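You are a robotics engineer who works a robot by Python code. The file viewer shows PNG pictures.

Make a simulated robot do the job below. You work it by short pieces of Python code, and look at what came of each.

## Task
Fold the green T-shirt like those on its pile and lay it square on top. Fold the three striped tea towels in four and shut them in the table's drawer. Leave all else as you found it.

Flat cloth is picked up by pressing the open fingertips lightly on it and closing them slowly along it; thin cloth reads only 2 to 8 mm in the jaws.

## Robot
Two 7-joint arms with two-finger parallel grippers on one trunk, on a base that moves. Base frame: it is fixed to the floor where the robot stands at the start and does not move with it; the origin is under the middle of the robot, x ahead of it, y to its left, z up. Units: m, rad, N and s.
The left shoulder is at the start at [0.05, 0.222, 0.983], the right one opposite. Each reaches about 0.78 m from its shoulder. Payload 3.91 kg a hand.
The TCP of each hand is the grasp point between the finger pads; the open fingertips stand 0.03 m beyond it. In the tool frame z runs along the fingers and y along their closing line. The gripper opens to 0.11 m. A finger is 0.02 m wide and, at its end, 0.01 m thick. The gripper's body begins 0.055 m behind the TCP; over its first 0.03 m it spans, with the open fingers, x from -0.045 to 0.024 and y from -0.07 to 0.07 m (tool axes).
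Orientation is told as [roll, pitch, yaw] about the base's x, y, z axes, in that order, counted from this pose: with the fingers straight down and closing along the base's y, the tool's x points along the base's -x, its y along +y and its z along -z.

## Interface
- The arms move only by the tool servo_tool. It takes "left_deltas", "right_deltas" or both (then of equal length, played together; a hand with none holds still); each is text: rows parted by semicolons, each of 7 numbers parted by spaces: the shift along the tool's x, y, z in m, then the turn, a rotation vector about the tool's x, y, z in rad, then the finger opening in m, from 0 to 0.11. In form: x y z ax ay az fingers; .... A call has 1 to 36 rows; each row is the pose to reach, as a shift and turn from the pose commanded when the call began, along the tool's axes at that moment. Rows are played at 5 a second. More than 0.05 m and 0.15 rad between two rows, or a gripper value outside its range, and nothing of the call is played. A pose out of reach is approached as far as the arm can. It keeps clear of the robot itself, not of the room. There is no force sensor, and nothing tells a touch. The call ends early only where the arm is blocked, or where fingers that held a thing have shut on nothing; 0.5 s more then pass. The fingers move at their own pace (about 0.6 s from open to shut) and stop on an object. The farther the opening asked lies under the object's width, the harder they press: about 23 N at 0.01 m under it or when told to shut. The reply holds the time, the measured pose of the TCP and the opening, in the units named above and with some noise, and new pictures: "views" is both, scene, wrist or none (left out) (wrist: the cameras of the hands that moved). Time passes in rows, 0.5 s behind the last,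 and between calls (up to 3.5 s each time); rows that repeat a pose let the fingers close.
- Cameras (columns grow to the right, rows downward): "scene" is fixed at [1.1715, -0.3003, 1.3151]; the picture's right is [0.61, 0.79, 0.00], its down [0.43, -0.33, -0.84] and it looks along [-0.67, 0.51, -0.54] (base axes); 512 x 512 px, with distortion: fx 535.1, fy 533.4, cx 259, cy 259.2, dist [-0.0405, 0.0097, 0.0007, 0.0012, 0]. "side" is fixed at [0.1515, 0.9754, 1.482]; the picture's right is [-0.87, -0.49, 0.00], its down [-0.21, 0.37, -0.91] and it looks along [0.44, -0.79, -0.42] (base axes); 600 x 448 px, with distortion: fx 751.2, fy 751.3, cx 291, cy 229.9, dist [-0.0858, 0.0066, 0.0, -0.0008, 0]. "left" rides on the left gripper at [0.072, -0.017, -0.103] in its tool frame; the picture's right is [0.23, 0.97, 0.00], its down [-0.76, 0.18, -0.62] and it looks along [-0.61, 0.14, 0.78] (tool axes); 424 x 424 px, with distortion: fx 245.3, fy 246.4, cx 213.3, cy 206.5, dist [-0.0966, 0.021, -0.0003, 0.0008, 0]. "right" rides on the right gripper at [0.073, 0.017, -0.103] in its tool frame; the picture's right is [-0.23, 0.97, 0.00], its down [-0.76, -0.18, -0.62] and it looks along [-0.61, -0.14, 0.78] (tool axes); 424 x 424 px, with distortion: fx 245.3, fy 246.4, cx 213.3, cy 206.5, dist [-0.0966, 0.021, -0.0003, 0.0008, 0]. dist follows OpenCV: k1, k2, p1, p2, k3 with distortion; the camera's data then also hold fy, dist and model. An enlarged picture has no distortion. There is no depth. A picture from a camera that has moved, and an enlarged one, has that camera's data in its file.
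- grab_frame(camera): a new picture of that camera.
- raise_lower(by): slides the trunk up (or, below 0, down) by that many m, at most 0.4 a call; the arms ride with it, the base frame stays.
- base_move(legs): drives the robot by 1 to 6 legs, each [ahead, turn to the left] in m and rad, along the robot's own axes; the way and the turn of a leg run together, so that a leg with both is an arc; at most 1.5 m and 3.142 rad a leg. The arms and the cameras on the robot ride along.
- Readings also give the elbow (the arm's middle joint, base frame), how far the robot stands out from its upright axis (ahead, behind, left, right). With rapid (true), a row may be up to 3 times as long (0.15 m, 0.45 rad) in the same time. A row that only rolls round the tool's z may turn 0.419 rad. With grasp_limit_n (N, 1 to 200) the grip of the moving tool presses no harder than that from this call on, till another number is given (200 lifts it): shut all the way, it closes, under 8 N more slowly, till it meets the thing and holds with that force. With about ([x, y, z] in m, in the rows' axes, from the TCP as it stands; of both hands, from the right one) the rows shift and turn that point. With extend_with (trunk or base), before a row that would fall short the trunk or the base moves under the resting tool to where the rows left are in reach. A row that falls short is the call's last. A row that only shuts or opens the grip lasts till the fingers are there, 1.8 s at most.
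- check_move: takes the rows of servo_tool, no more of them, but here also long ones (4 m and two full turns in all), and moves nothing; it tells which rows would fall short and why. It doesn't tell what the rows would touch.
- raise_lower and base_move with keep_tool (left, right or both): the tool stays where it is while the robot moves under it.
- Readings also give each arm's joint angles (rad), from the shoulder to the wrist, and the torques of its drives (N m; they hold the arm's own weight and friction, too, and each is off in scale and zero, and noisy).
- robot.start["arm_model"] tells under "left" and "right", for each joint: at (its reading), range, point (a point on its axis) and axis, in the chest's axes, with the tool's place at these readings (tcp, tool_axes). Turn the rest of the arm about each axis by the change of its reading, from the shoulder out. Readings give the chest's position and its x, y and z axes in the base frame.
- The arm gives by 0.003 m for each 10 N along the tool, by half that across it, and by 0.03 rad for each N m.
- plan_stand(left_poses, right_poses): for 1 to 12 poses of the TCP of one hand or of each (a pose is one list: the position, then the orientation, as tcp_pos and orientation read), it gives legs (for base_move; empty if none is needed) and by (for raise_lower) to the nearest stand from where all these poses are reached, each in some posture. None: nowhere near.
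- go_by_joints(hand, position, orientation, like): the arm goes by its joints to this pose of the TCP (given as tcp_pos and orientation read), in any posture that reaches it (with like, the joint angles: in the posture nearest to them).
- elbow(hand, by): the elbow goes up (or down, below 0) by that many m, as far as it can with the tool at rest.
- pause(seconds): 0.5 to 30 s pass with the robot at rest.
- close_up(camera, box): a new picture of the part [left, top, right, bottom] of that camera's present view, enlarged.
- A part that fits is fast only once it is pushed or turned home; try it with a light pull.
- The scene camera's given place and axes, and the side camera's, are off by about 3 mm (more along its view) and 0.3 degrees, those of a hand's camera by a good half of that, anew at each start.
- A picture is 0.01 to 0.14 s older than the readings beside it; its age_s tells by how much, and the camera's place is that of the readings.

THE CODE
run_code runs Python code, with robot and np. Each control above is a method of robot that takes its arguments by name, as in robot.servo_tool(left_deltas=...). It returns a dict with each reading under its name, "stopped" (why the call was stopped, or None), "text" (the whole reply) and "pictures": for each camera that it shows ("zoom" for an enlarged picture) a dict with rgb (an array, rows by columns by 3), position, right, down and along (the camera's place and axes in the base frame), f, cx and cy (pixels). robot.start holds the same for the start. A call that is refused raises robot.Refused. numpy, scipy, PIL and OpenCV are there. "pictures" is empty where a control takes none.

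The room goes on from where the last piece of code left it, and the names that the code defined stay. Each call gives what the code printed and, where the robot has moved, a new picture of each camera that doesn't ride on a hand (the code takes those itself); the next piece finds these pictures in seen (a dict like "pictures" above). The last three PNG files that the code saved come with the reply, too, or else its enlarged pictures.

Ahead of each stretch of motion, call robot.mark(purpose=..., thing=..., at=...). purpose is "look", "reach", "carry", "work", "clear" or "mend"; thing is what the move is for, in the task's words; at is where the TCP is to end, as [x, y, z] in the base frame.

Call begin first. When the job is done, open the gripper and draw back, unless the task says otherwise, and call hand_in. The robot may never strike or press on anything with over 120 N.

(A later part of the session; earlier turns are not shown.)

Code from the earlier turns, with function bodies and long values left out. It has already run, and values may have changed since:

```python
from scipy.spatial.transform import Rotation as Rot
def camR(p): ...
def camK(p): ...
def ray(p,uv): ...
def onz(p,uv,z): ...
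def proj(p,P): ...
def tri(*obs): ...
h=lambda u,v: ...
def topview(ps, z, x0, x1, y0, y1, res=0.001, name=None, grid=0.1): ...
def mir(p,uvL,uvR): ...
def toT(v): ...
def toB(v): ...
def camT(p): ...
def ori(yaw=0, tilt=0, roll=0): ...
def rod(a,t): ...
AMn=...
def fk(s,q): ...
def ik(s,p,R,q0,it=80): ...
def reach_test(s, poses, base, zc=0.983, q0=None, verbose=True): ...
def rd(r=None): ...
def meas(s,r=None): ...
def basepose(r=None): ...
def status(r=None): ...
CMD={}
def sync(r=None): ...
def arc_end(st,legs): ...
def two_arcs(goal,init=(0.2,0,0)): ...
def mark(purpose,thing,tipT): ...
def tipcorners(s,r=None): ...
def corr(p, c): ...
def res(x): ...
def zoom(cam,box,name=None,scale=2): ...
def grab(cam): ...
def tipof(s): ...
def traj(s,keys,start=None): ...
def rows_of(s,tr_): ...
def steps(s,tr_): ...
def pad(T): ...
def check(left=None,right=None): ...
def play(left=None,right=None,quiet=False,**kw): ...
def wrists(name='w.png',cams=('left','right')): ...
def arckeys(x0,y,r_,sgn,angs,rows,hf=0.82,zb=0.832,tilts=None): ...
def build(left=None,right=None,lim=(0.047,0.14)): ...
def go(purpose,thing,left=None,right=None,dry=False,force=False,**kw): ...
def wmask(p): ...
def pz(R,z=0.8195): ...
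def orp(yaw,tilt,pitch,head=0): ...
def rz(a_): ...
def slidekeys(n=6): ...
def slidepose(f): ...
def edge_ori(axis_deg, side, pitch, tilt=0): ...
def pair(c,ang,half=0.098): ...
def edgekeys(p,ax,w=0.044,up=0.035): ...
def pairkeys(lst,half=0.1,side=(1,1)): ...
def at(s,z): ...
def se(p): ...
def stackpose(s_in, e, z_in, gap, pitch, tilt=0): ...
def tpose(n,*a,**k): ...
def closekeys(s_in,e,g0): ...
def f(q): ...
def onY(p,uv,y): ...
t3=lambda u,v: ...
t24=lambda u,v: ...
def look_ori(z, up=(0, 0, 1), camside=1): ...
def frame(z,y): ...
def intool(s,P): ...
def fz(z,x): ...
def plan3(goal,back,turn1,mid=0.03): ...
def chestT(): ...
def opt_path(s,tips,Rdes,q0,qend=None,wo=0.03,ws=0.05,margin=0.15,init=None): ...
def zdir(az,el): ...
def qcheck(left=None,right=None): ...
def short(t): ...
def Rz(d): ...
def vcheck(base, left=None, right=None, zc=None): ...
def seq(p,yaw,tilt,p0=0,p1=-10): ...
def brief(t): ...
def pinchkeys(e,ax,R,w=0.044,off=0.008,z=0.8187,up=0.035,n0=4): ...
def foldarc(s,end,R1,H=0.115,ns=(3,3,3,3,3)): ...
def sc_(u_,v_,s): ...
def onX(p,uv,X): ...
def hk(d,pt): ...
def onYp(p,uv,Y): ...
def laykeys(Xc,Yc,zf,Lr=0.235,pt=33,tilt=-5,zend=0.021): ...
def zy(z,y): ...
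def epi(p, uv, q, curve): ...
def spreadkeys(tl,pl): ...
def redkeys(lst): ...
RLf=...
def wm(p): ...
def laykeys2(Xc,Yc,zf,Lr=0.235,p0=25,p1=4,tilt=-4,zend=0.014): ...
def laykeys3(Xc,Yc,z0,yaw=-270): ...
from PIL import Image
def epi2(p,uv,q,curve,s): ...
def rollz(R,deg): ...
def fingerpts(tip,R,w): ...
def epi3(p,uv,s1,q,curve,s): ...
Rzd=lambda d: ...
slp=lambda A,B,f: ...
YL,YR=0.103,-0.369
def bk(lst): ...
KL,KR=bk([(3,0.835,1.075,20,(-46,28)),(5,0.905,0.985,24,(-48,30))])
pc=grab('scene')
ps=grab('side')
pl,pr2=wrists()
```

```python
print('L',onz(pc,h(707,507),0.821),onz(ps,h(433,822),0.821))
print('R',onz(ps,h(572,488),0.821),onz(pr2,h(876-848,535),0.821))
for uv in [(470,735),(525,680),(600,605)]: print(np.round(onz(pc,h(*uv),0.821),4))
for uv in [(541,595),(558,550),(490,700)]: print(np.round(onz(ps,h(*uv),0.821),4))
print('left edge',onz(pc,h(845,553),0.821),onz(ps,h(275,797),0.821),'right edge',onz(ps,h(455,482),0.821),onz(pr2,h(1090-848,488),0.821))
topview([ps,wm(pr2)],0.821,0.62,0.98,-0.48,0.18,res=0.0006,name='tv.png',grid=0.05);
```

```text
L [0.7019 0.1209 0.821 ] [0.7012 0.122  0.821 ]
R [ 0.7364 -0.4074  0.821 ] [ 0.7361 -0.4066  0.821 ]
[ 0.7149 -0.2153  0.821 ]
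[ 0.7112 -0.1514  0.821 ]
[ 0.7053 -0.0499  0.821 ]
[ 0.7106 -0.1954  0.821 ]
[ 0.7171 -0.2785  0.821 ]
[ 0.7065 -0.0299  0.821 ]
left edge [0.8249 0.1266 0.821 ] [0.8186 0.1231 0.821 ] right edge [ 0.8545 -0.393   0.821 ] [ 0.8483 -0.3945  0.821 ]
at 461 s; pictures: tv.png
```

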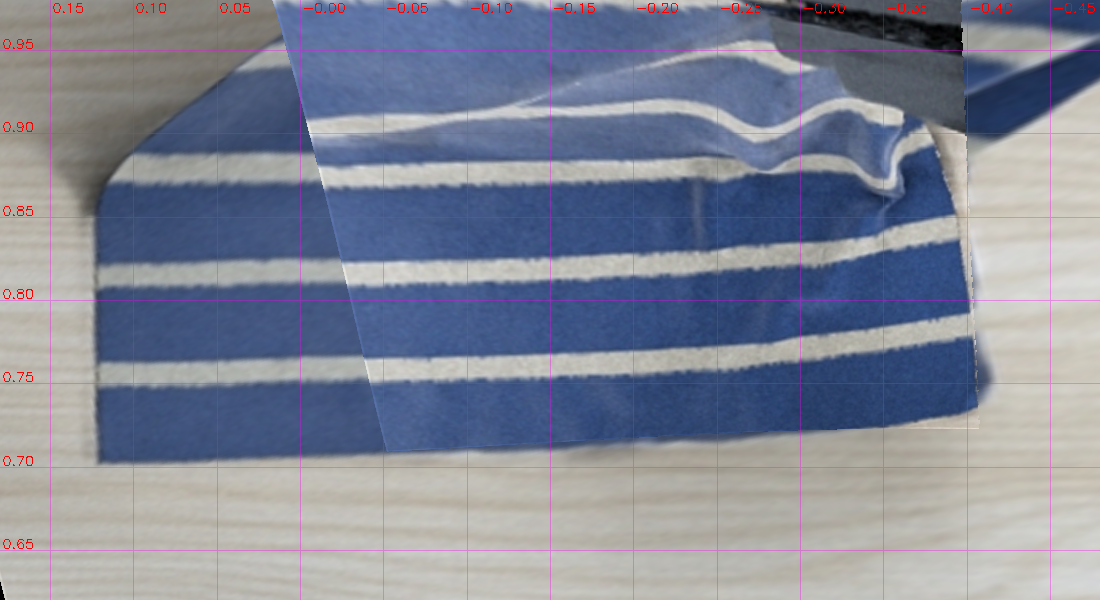

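```python
M=np.diag([1,-1,1.]);RRf=[M@R@M for R in RLf]
RRf=[Rot.from_matrix(R).as_matrix() for R in RRf]
KL=[(3,np.array([0.85,0.104,0.975]),orp(90,0,30),None),(3,np.array([0.778,0.105,0.927]),orp(90,0,38),None),(3,np.array([0.730,0.1055,0.870]),orp(90,0,43),None),(3,np.array([0.7145,0.1055,0.836]),orp(90,0,44),None)]
KR=[(3,np.array([0.858,-0.368,0.985]),RRf[0],None),(3,np.array([0.792,-0.367,0.935]),RRf[1],None),(3,np.array([0.748,-0.366,0.876]),slp(RRf[1],RRf[2],0.75),None),(3,np.array([0.735,-0.366,0.841]),RRf[2],None)]
r=go('work','blue striped tea towel',KL,KR)
pc=grab('scene');ps=grab('side')
Image.fromarray(pc['rgb']).resize((1024,1024),Image.LANCZOS).save('scene.png')
zs1=zoom('side',[60,200,330,440],'zs.png',2)
pl,pr2=wrists()
```

```text
rows 14 {'left': array([0.029, 0.039]), 'right': array([0.027, 0.123])}
every row is in reach
left tip [0.7144 0.1068 0.8374] yaw/tilt/roll [ 89.5  -0.2 -43.7] w 0.0018 q [ 1.92  1.78 -2.55  2.35 -2.86  0.73 -0.37] elb [0.36 0.27 1.11]
right tip [ 0.7349 -0.3665  0.841 ] yaw/tilt/roll [-12.8  -5.9  43.2] w 0.0034 q [ 0.77  0.99 -1.07  1.9  -1.47  0.95 -2.28] elb [ 0.5  -0.71  1.02]
t 464.1 base [ 0.3338 -0.2423 -1.3844] chest z 1.146 stopped: None
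lag {'left': array([0.    , 0.0015, 0.0015]), 'right': array([-0.0001, -0.0005,  0.0001])}
at 464 s; pictures: scene, side, scene.png, zs.png, w.png
```

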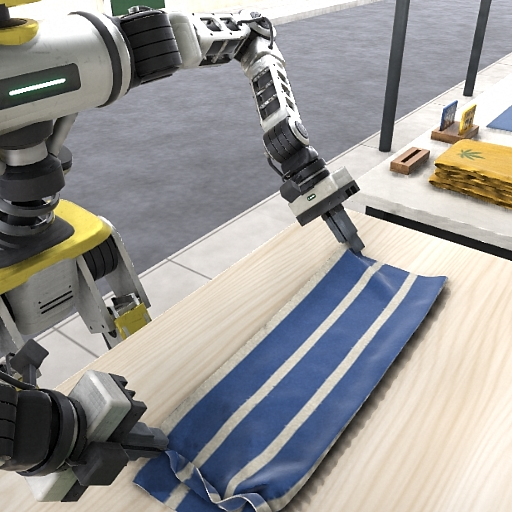

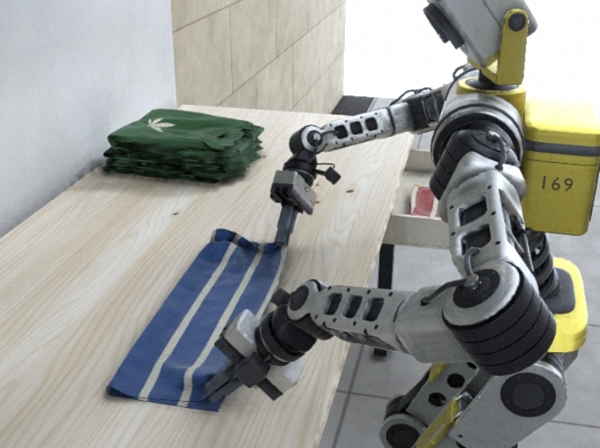

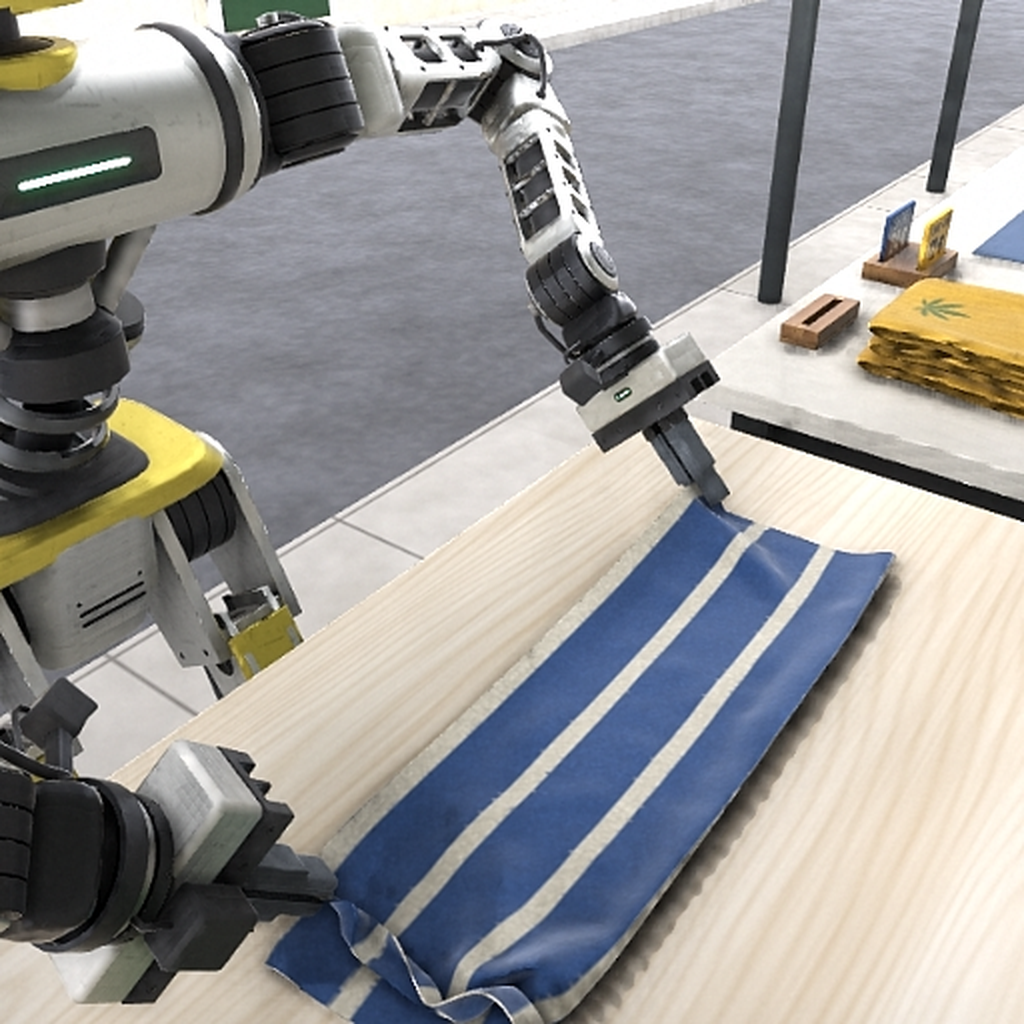

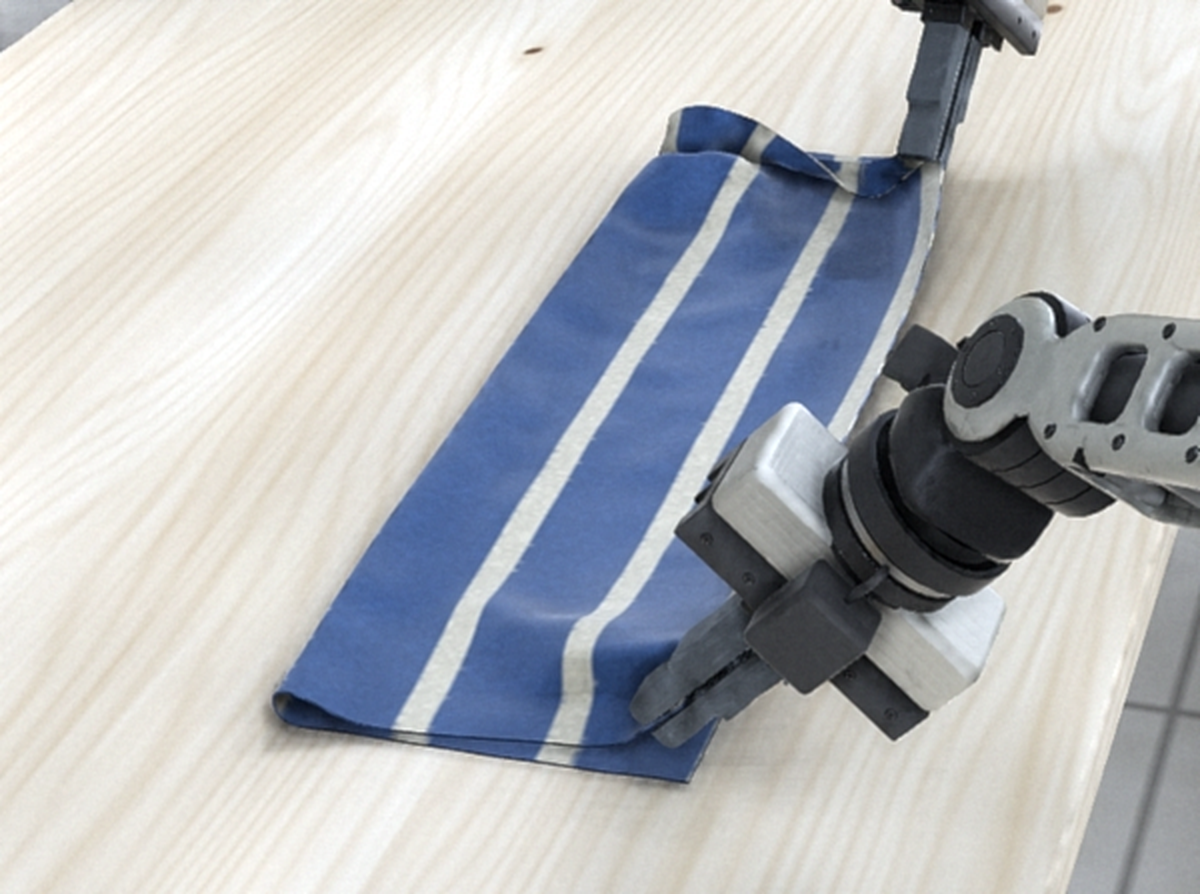

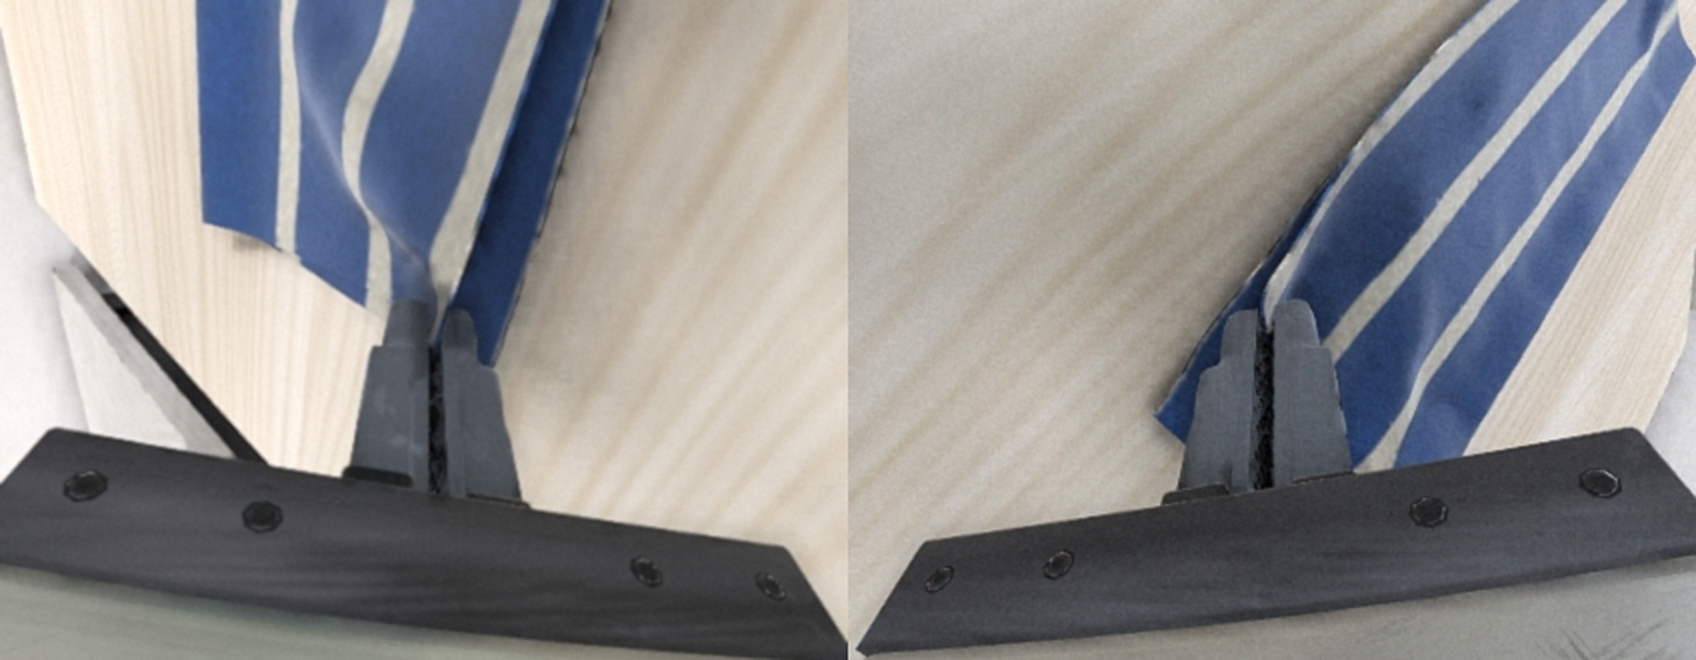

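```python
RP=orp(90,4,2.5,-90)
tL=tipof('left');tR=tipof('right');RLc=CMD['left'][1]
KL=[(1,tL+[0,0,0.002],None,0.016),(1,tL+[0,0,0.003],None,0.018),(3,tL+[-0.002,0.04,0.005],None,0.02),(4,np.array([0.735,0.16,0.875]),slp(RLc,RP,0.35),0.035),(8,np.array([0.788,0.115,0.875]),RP,0.048)]
KR=[(1,tR+[0,0,0.003],None,0.02),(1,tR+[0,0,0.004],None,0.024),(5,tR+[0.006,-0.062,0.002],None,0.022),(4,np.array([0.755,-0.455,0.885]),None,0.022),(6,None,None,None)]
print(qcheck(KL,KR))
r=go('clear','blue striped tea towel',KL,KR)
pc=grab('scene');ps=grab('side')
Image.fromarray(pc['rgb']).resize((1024,1024),Image.LANCZOS).save('scene.png')
zs1=zoom('side',[60,200,330,440],'zs.png',2)
pl,pr2=wrists()
```

```text
(20, 'every row is in reach')
rows 20 {'left': array([0.018, 0.136]), 'right': array([0.018, 0.   ])}
every row is in reach
left tip [0.7882 0.1148 0.8753] yaw/tilt/roll [ 0.   4.2 -2.6] w 0.0489 q [ 1.57  1.23 -1.74  1.72 -1.59  1.32 -2.62] elb [0.52 0.25 1.14]
right tip [ 0.7547 -0.4551  0.8854] yaw/tilt/roll [-12.8  -5.9  43.2] w 0.0213 q [ 0.83  1.15 -0.98  1.78 -1.2   1.11 -2.52] elb [ 0.48 -0.73  1.06]
t 468.6 base [ 0.3338 -0.2423 -1.3844] chest z 1.1463 stopped: None
lag {'left': array([ 0.0001, -0.0002,  0.0003]), 'right': array([-0.0003, -0.0001,  0.0005])}
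at 469 s; pictures: scene, side, scene.png, zs.png, w.png
```

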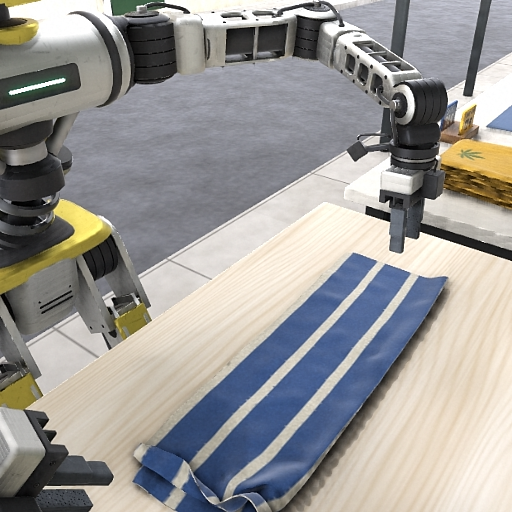

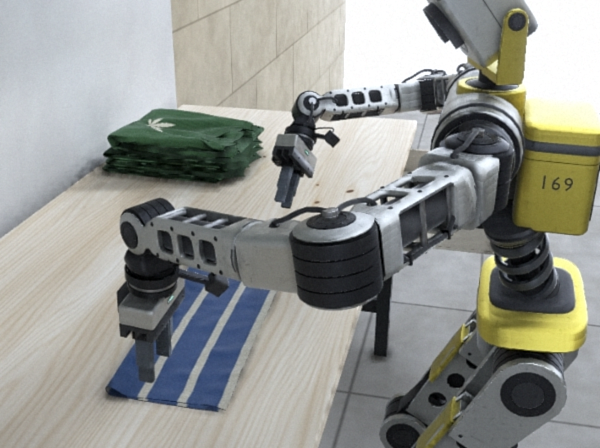

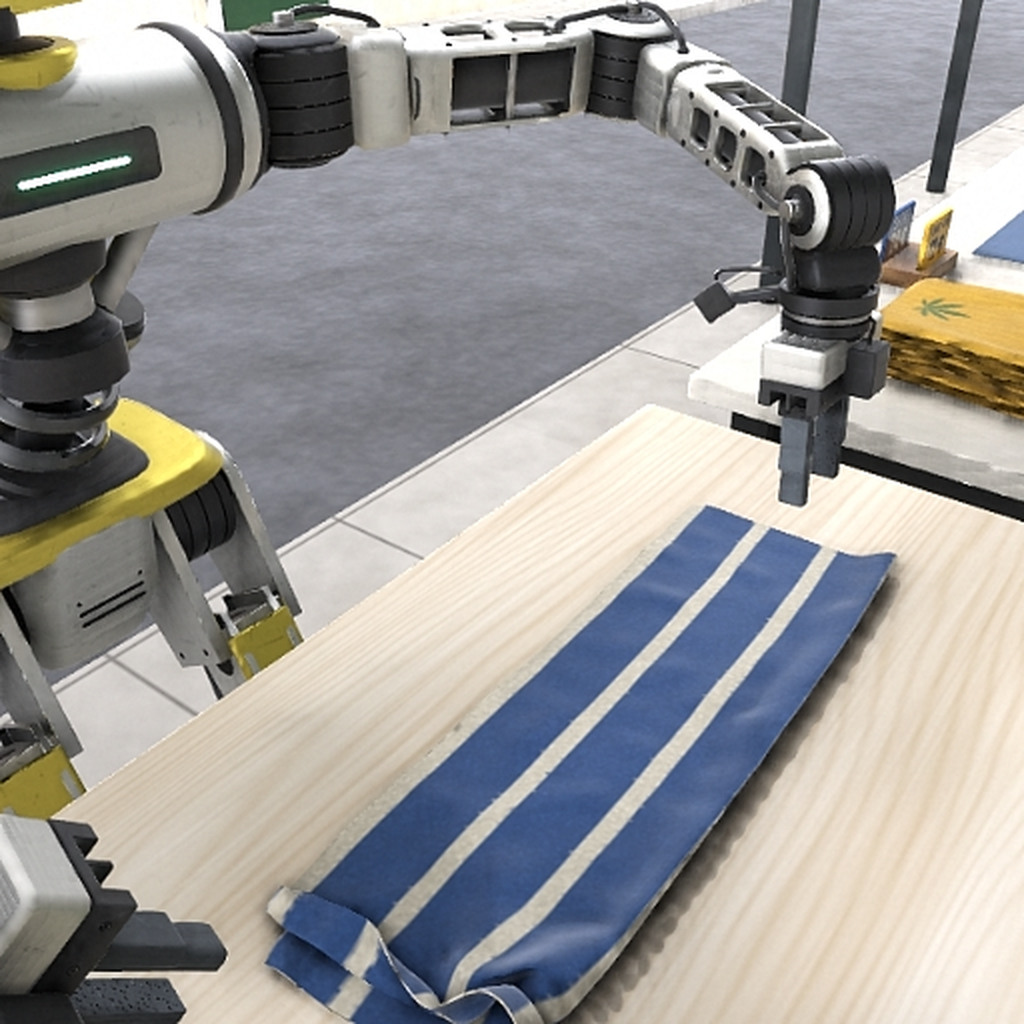

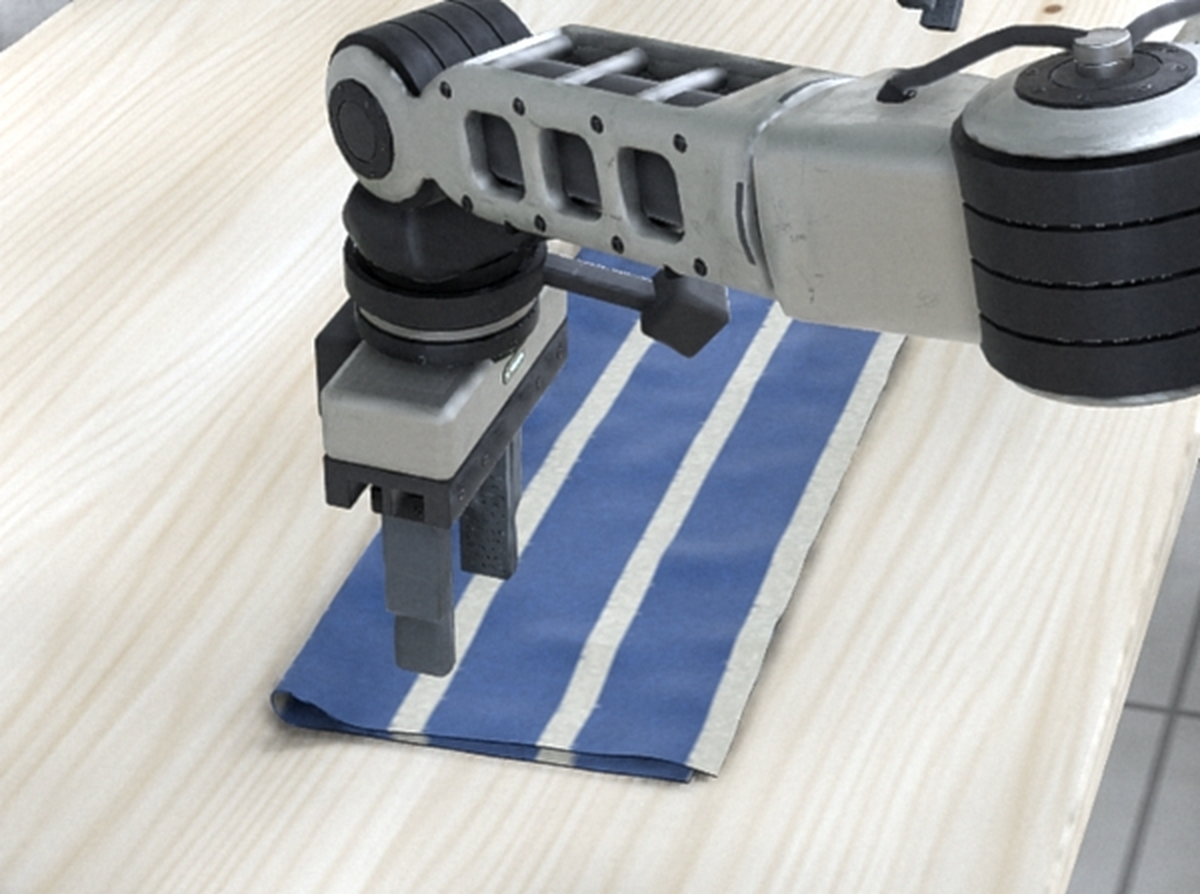

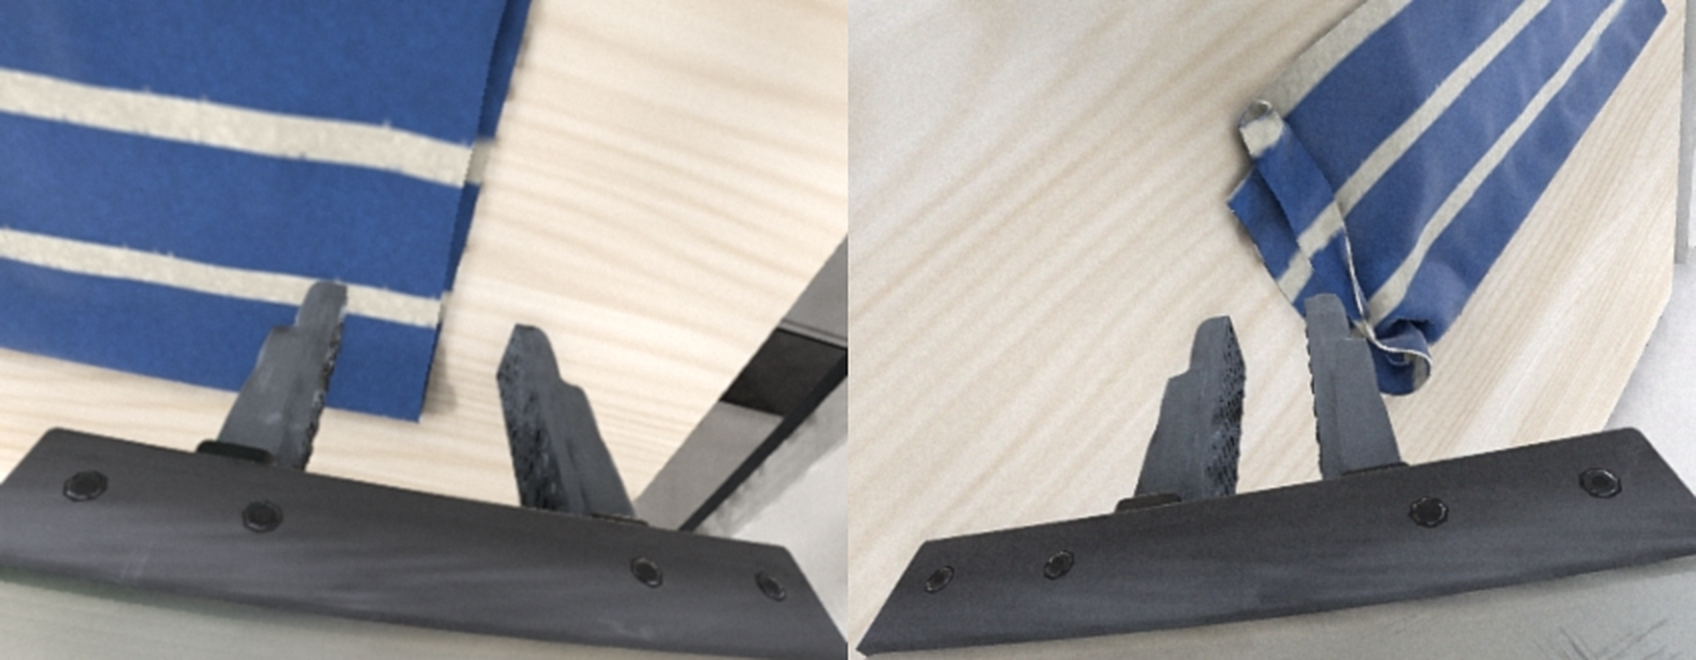

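```python
zc1=zoom('scene',[120,400,320,512],'zc.png',2)
zr1=zoom('right',[170,30,330,220],'zr.png',2)
print(zc1['rgb'].shape,zr1['rgb'].shape)
a=topview([pc],0.828,0.68,0.94,-0.45,-0.22,res=0.0004,grid=0.05);b_=topview([wm(pr2)],0.828,0.68,0.94,-0.45,-0.22,res=0.0004,grid=0.05)
Image.fromarray(np.hstack([a,b_])).save('tv.png')
```

```text
(512, 512, 3) (424, 424, 3)
at 469 s; pictures: zc.png, zr.png, tv.png
```

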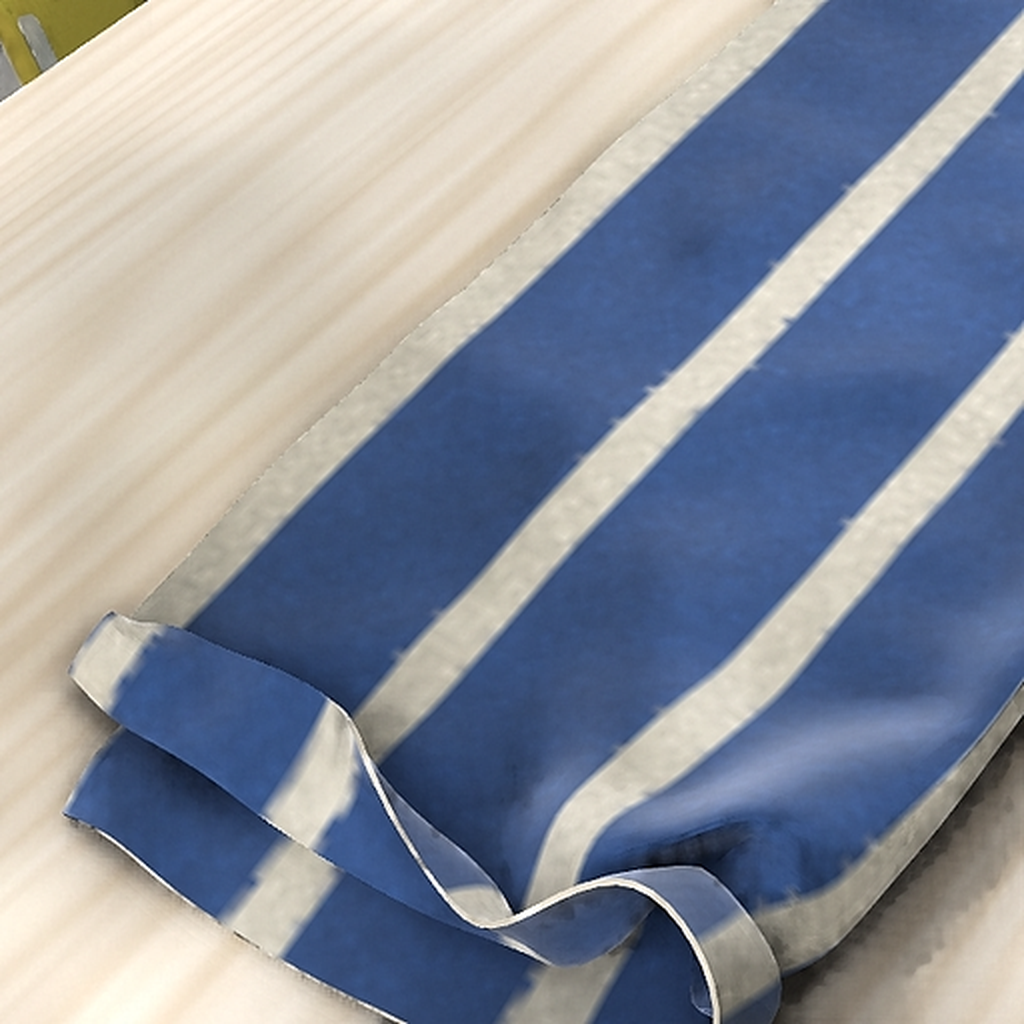

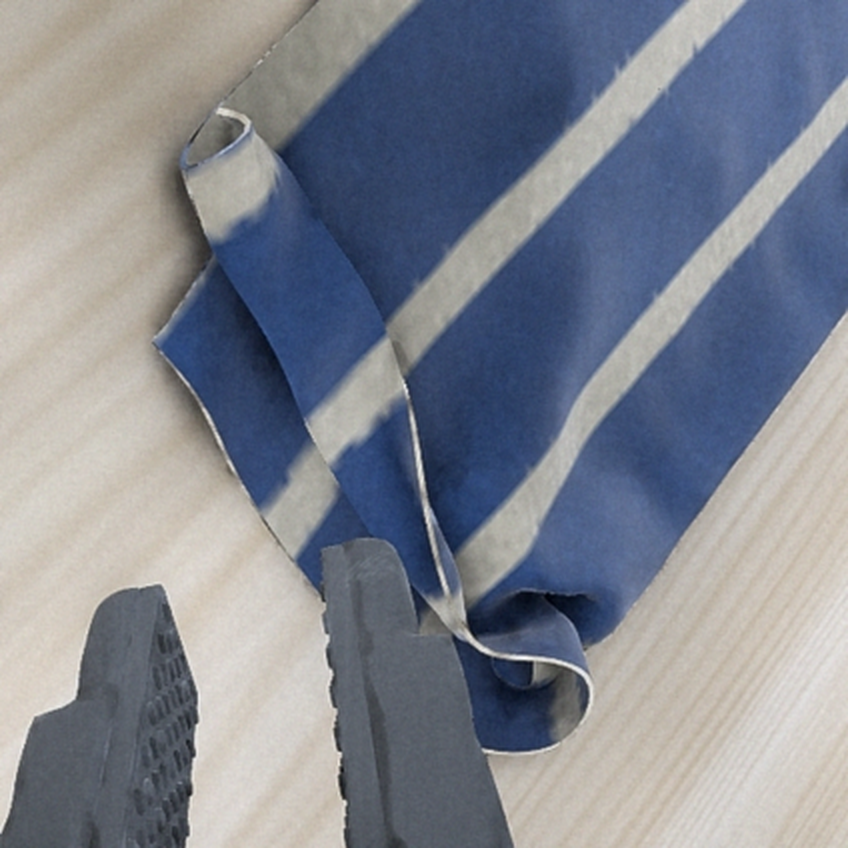

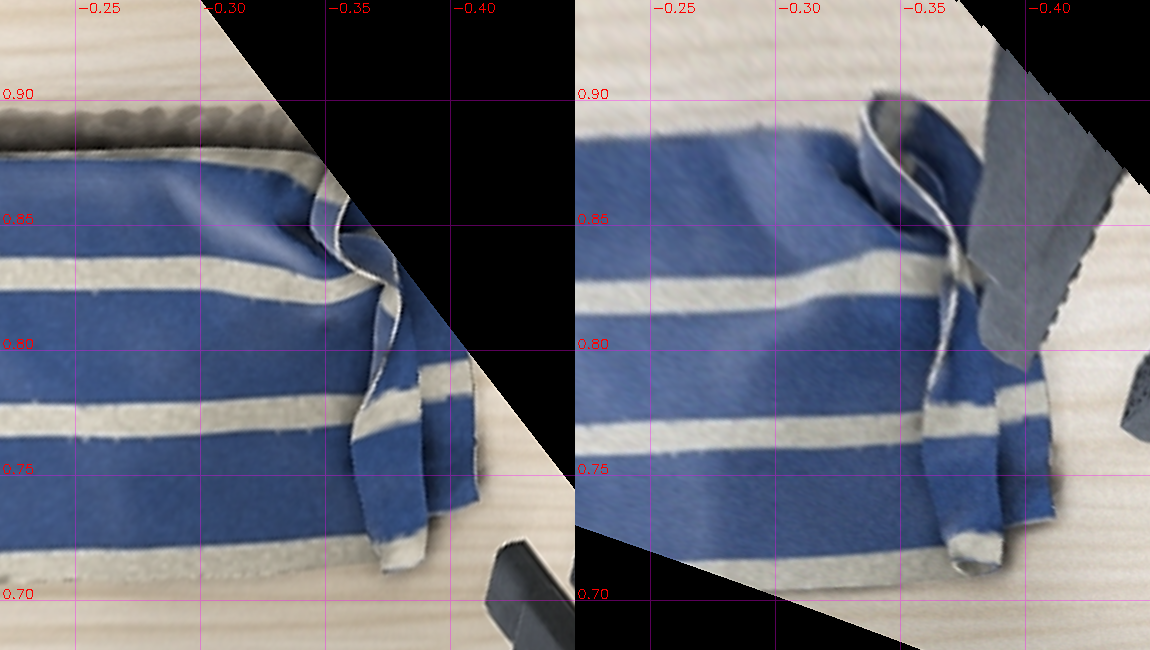

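```python
for nm,a,b in [('corner',(110,612),(217,108)),('st1a',(332,700),(388,333)),('st1b',(360,745),(404,385)),('st2a',(462,922),(440,590)),('st2b',(515,922),(468,638)),('loop top',(612,882),(520,655)),('loop far',(716,1000),(592,700))]:
    print(nm,tri((zc1,h(*a)),(zr1,h(*b))))
```

```text
corner (array([ 0.7103, -0.3729,  0.8251]), [0.0008, 0.0008])
st1a (array([ 0.7653, -0.3601,  0.8291]), [0.0008, 0.0008])
st1b (array([ 0.7769, -0.3634,  0.8296]), [0.0019, 0.0019])
st2a (array([ 0.8213, -0.3811,  0.8335]), [0.0024, 0.0024])
st2b (array([ 0.8334, -0.3808,  0.8399]), [0.0005, 0.0005])
loop top (array([ 0.8465, -0.3691,  0.8456]), [0.0031, 0.0031])
loop far (array([ 0.8729, -0.3671,  0.8491]), [0.0066, 0.0066])
at 469 s; pictures: none, as the robot has not moved
```

```python
RS=orp(-90,0,3);RRc=CMD['right'][1]
KR=[(5,np.array([0.79,-0.39,0.895]),slp(RRc,RS,0.5),0.045),(5,np.array([0.818,-0.335,0.865]),RS,0.058),(3,np.array([0.818,-0.332,0.829]),None,None),(2,np.array([0.818,-0.35,0.8262]),None,None),(6,np.array([0.818,-0.425,0.8258]),None,None),(4,np.array([0.80,-0.46,0.885]),None,0.05)]
r=go('work','blue striped tea towel',None,KR)
pc=grab('scene');ps=grab('side');pl,pr2=wrists()
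zc1=zoom('scene',[120,400,320,512],'zc.png',2)
topview([pc,wm(pr2)],0.825,0.66,0.94,-0.47,0.16,res=0.0006,name='tv.png',grid=0.05);
```

```text
rows 29 {'right': array([0.024, 0.122])}
every row is in reach
left tip [0.788  0.1148 0.8751] yaw/tilt/roll [ 0.2  4.2 -2.6] w 0.0489 q [ 1.57  1.23 -1.74  1.72 -1.59  1.32 -2.62] elb [0.52 0.25 1.14]
right tip [ 0.8    -0.4597  0.8855] yaw/tilt/roll [-89.8   0.1   3.2] w 0.0502 q [ 1.22  0.77 -1.24  1.72 -1.85  1.66 -0.71] elb [ 0.59 -0.67  1.08]
t 474.8 base [ 0.3338 -0.2423 -1.3844] chest z 1.1463 stopped: None
lag {'right': array([-0.0001,  0.0003,  0.0005])}
at 475 s; pictures: scene, side, w.png, zc.png, tv.png
```

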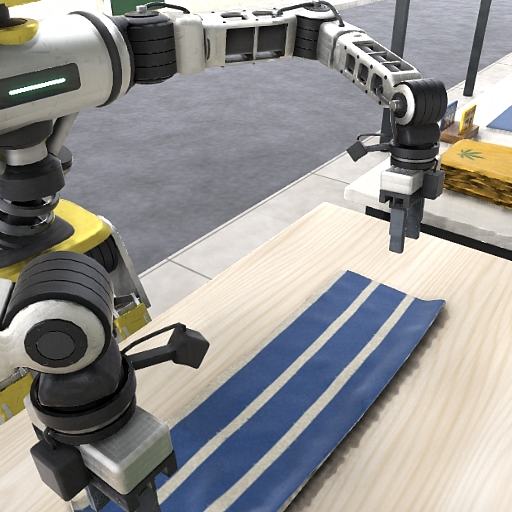

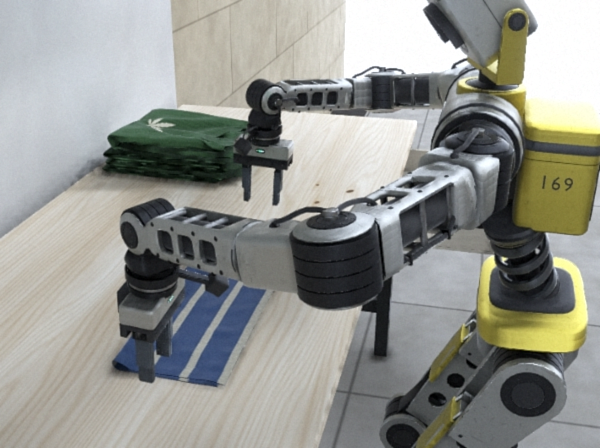

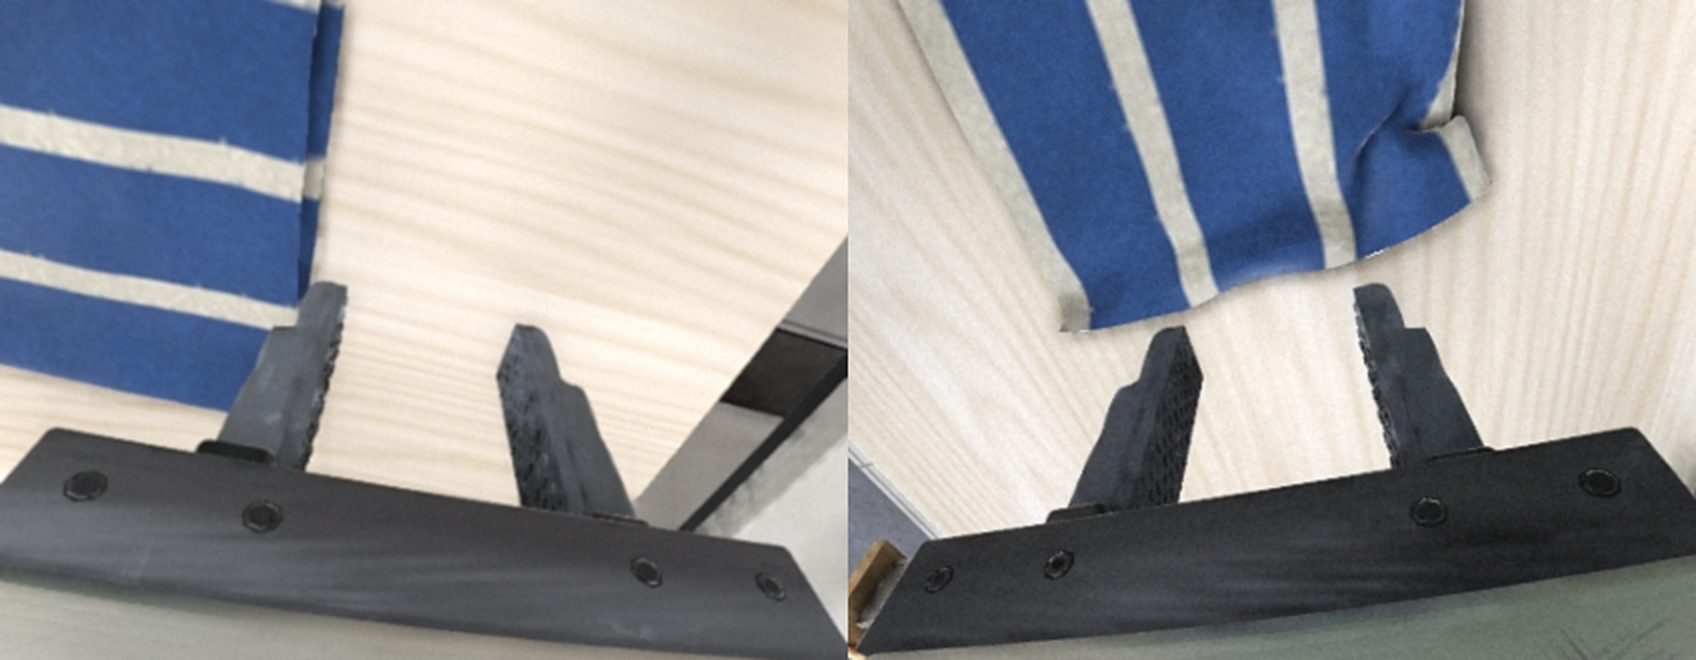

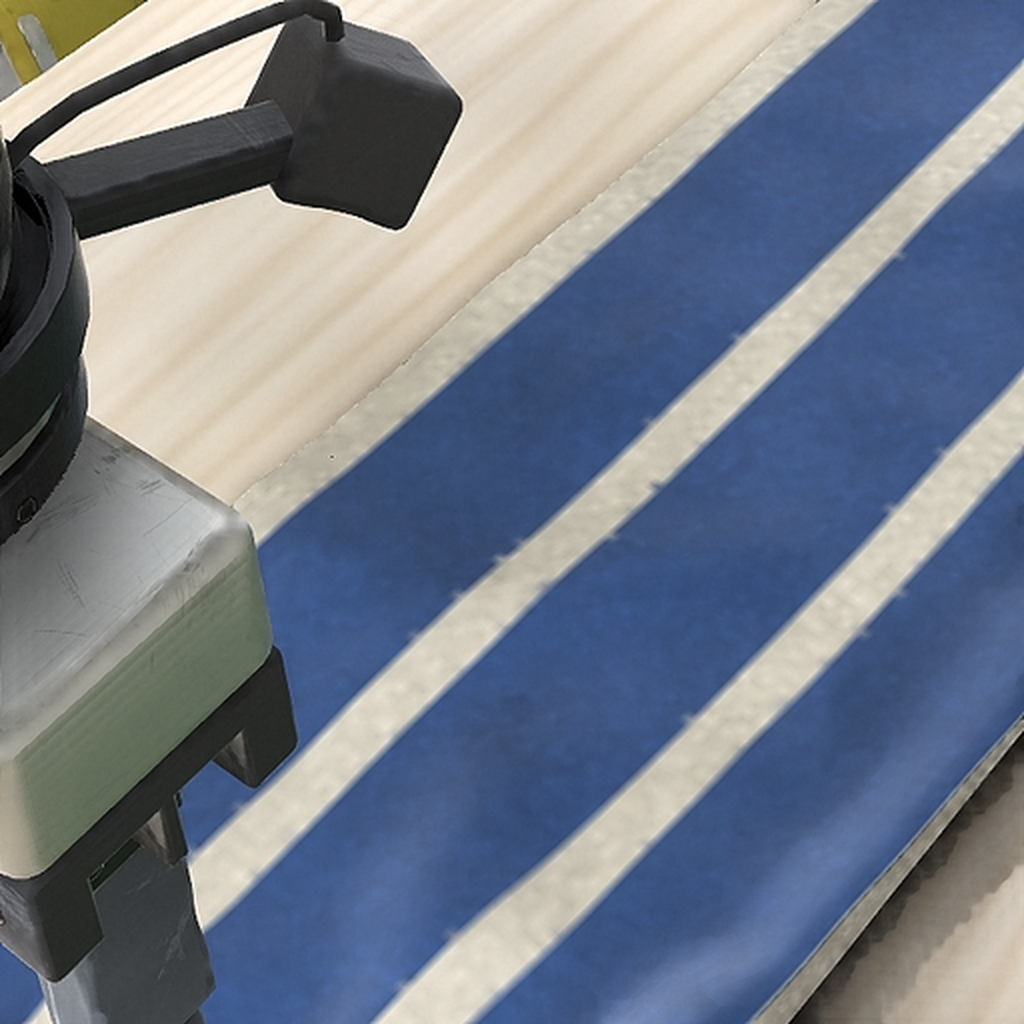

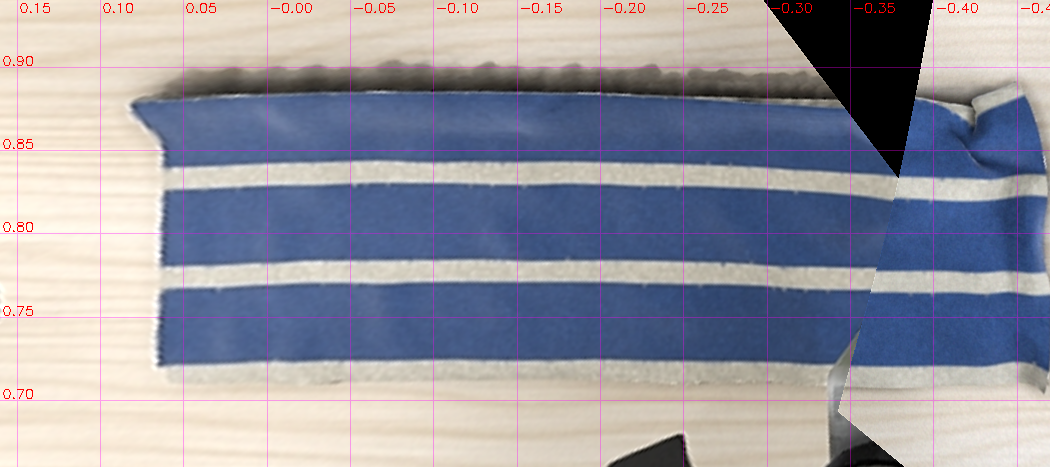

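```python
print('left end',[np.round(onz(pl,h(*uv),0.823),4) for uv in [(343,10),(322,190),(308,290),(320,10),(300,200),(297,300)]])
print('right end',[np.round(onz(pr2,h(u-848,v),0.828),4) for u,v in [(1060,330),(1200,303),(1290,273),(1400,245),(1490,185)]])
for Yl,pt in [(-0.435,-15),(-0.435,-5),(-0.435,5),(-0.39,-15)]:
    K=[(5,np.array([0.796,0.03,0.87]),RP,0.0),(4,np.array([0.796,-0.2,1.0]),orp(90,4,pt/2,-90),None),(5,np.array([0.796,Yl,0.835]),orp(90,4,pt,-90),None),(3,np.array([0.796,Yl-0.065,0.832]),orp(90,4,pt+8,-90),0.03)]
    T=traj('left',K);print(Yl,pt,brief(short(robot.check_move(left_deltas=rows_of('left',T))['text'])))
```

```text
left end [array([0.7186, 0.0699, 0.823 ]), array([0.7729, 0.0695, 0.823 ]), array([0.8143, 0.0677, 0.823 ]), array([0.7201, 0.0632, 0.823 ]), array([0.7783, 0.0619, 0.823 ]), array([0.8202, 0.0635, 0.823 ])]
right end [array([ 0.7064, -0.4648,  0.828 ]), array([ 0.7687, -0.4689,  0.828 ]), array([ 0.808 , -0.4655,  0.828 ]), array([ 0.8533, -0.4647,  0.828 ]), array([ 0.8898, -0.4491,  0.828 ])]
-0.435 -15 left hand would fall short: row 12..17 (row 12: the arm would meet the other arm; short by 0.016 m and 0.0 rad
-0.435 -5 left hand would fall short: row 13..17 (row 13: the arm would meet the other arm; short by 0.054 m and 0.0 rad
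-0.435 5 left hand would fall short: row 13..17 (row 13: the arm would meet the other arm; short by 0.045 m and 0.0 rad
-0.39 -15 left hand would fall short: row 13..17 (row 13: the arm would meet the other arm; short by 0.052 m and 0.035 rad
at 475 s; pictures: scene, side
```

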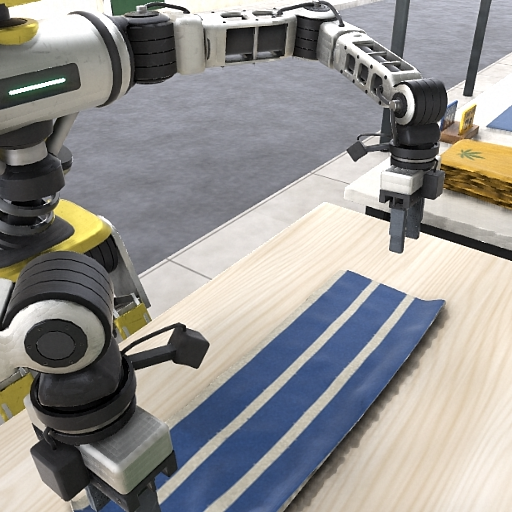

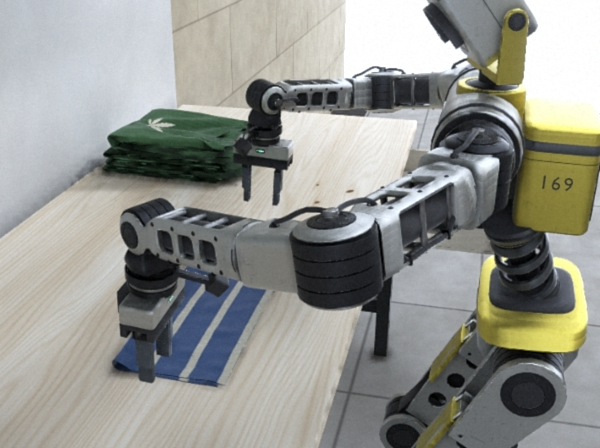

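```python
RPk=ori(-130,0)
for Yl,pt,tl in [(-0.435,-15,4),(-0.435,-8,10),(-0.435,0,15),(-0.39,-15,4)]:
    K=[(5,np.array([0.796,0.03,0.87]),RP,0.0),(4,np.array([0.796,-0.2,1.0]),orp(90,tl,pt/2,-90),None),(5,np.array([0.796,Yl,0.835]),orp(90,tl,pt,-90),None),(3,np.array([0.796,Yl-0.065,0.832]),orp(90,tl,pt+10,-90),0.03)]
    T=traj('left',K);T2=traj('right',[(5,np.array([0.70,-0.72,0.96]),RPk,None),(12,None,None,None)])
    print(Yl,pt,tl,brief(short(robot.check_move(left_deltas=rows_of('left',T),right_deltas=rows_of('right',T2))['text'])))
```

```text
-0.435 -15 4 left hand would fall short: row 13..17 (row 13: joint 2 at its end; short by 0.036 m and 0.017 rad
-0.435 -8 10 left hand would fall short: row 14..17 (row 14: joint 2 at its end; short by 0.036 m and 0.017 rad
-0.435 0 15 left hand would fall short: row 15..17 (row 15: joint 2 at its end; short by 0.027 m and 0.052 rad
-0.39 -15 4 left hand would fall short: row 14..17 (row 14: joint 2 at its end; short by 0.028 m and 0.017 rad
at 475 s; pictures: scene, side
```

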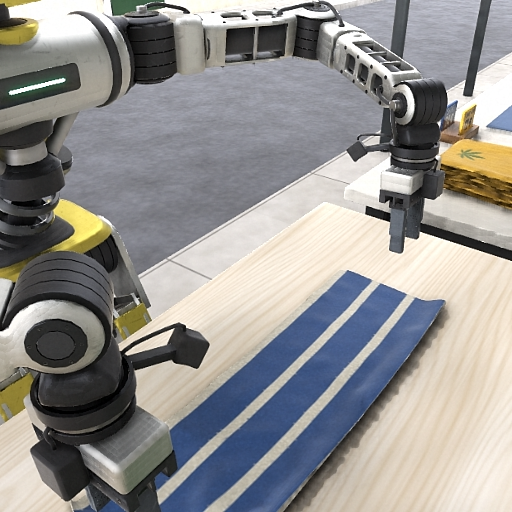

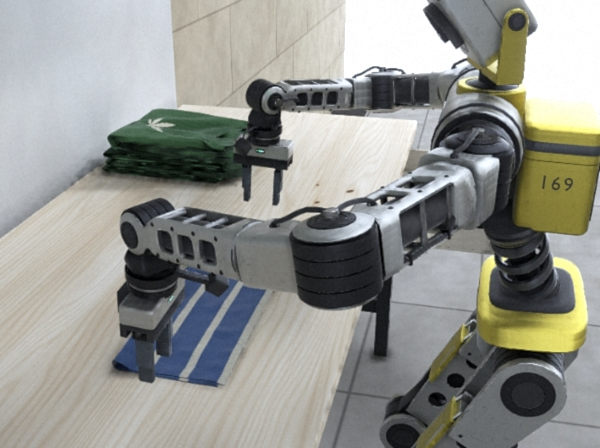

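```python
e=np.array([0.797,0.0685]);ax=np.array([0,-1.,0])
K=pinchkeys(e,ax,RP,w=0.048,off=0.008,z=0.8187,up=0.012,n0=4)
pend=K[-1][1]
K[-1]=(2,pend+[0,0.008,0],None,None)
K+=[(6,pend+[0,0.092,0.004],None,None)]
r=go('work','blue striped tea towel',K,None)
pc=grab('scene');ps=grab('side');pl,pr2=wrists()
topview([pc,wm(pr2)],0.825,0.66,0.94,-0.47,0.20,res=0.0006,name='tv.png',grid=0.05);
```

```text
rows 24 {'left': array([0.024, 0.   ])}
every row is in reach
left tip [0.7968 0.1228 0.8351] yaw/tilt/roll [ 0.2  3.9 -2.8] w 0.0057 q [ 1.48  1.19 -1.75  1.63 -1.61  1.22 -2.66] elb [0.53 0.24 1.13]
right tip [ 0.8002 -0.46    0.8852] yaw/tilt/roll [-90.    0.1   3.1] w 0.0502 q [ 1.22  0.77 -1.24  1.72 -1.85  1.66 -0.71] elb [ 0.59 -0.67  1.08]
t 479.9 base [ 0.3338 -0.2423 -1.3844] chest z 1.1461 stopped: None
lag {'left': array([-0.0001, -0.0006, -0.0003])}
at 480 s; pictures: scene, side, w.png, tv.png
```

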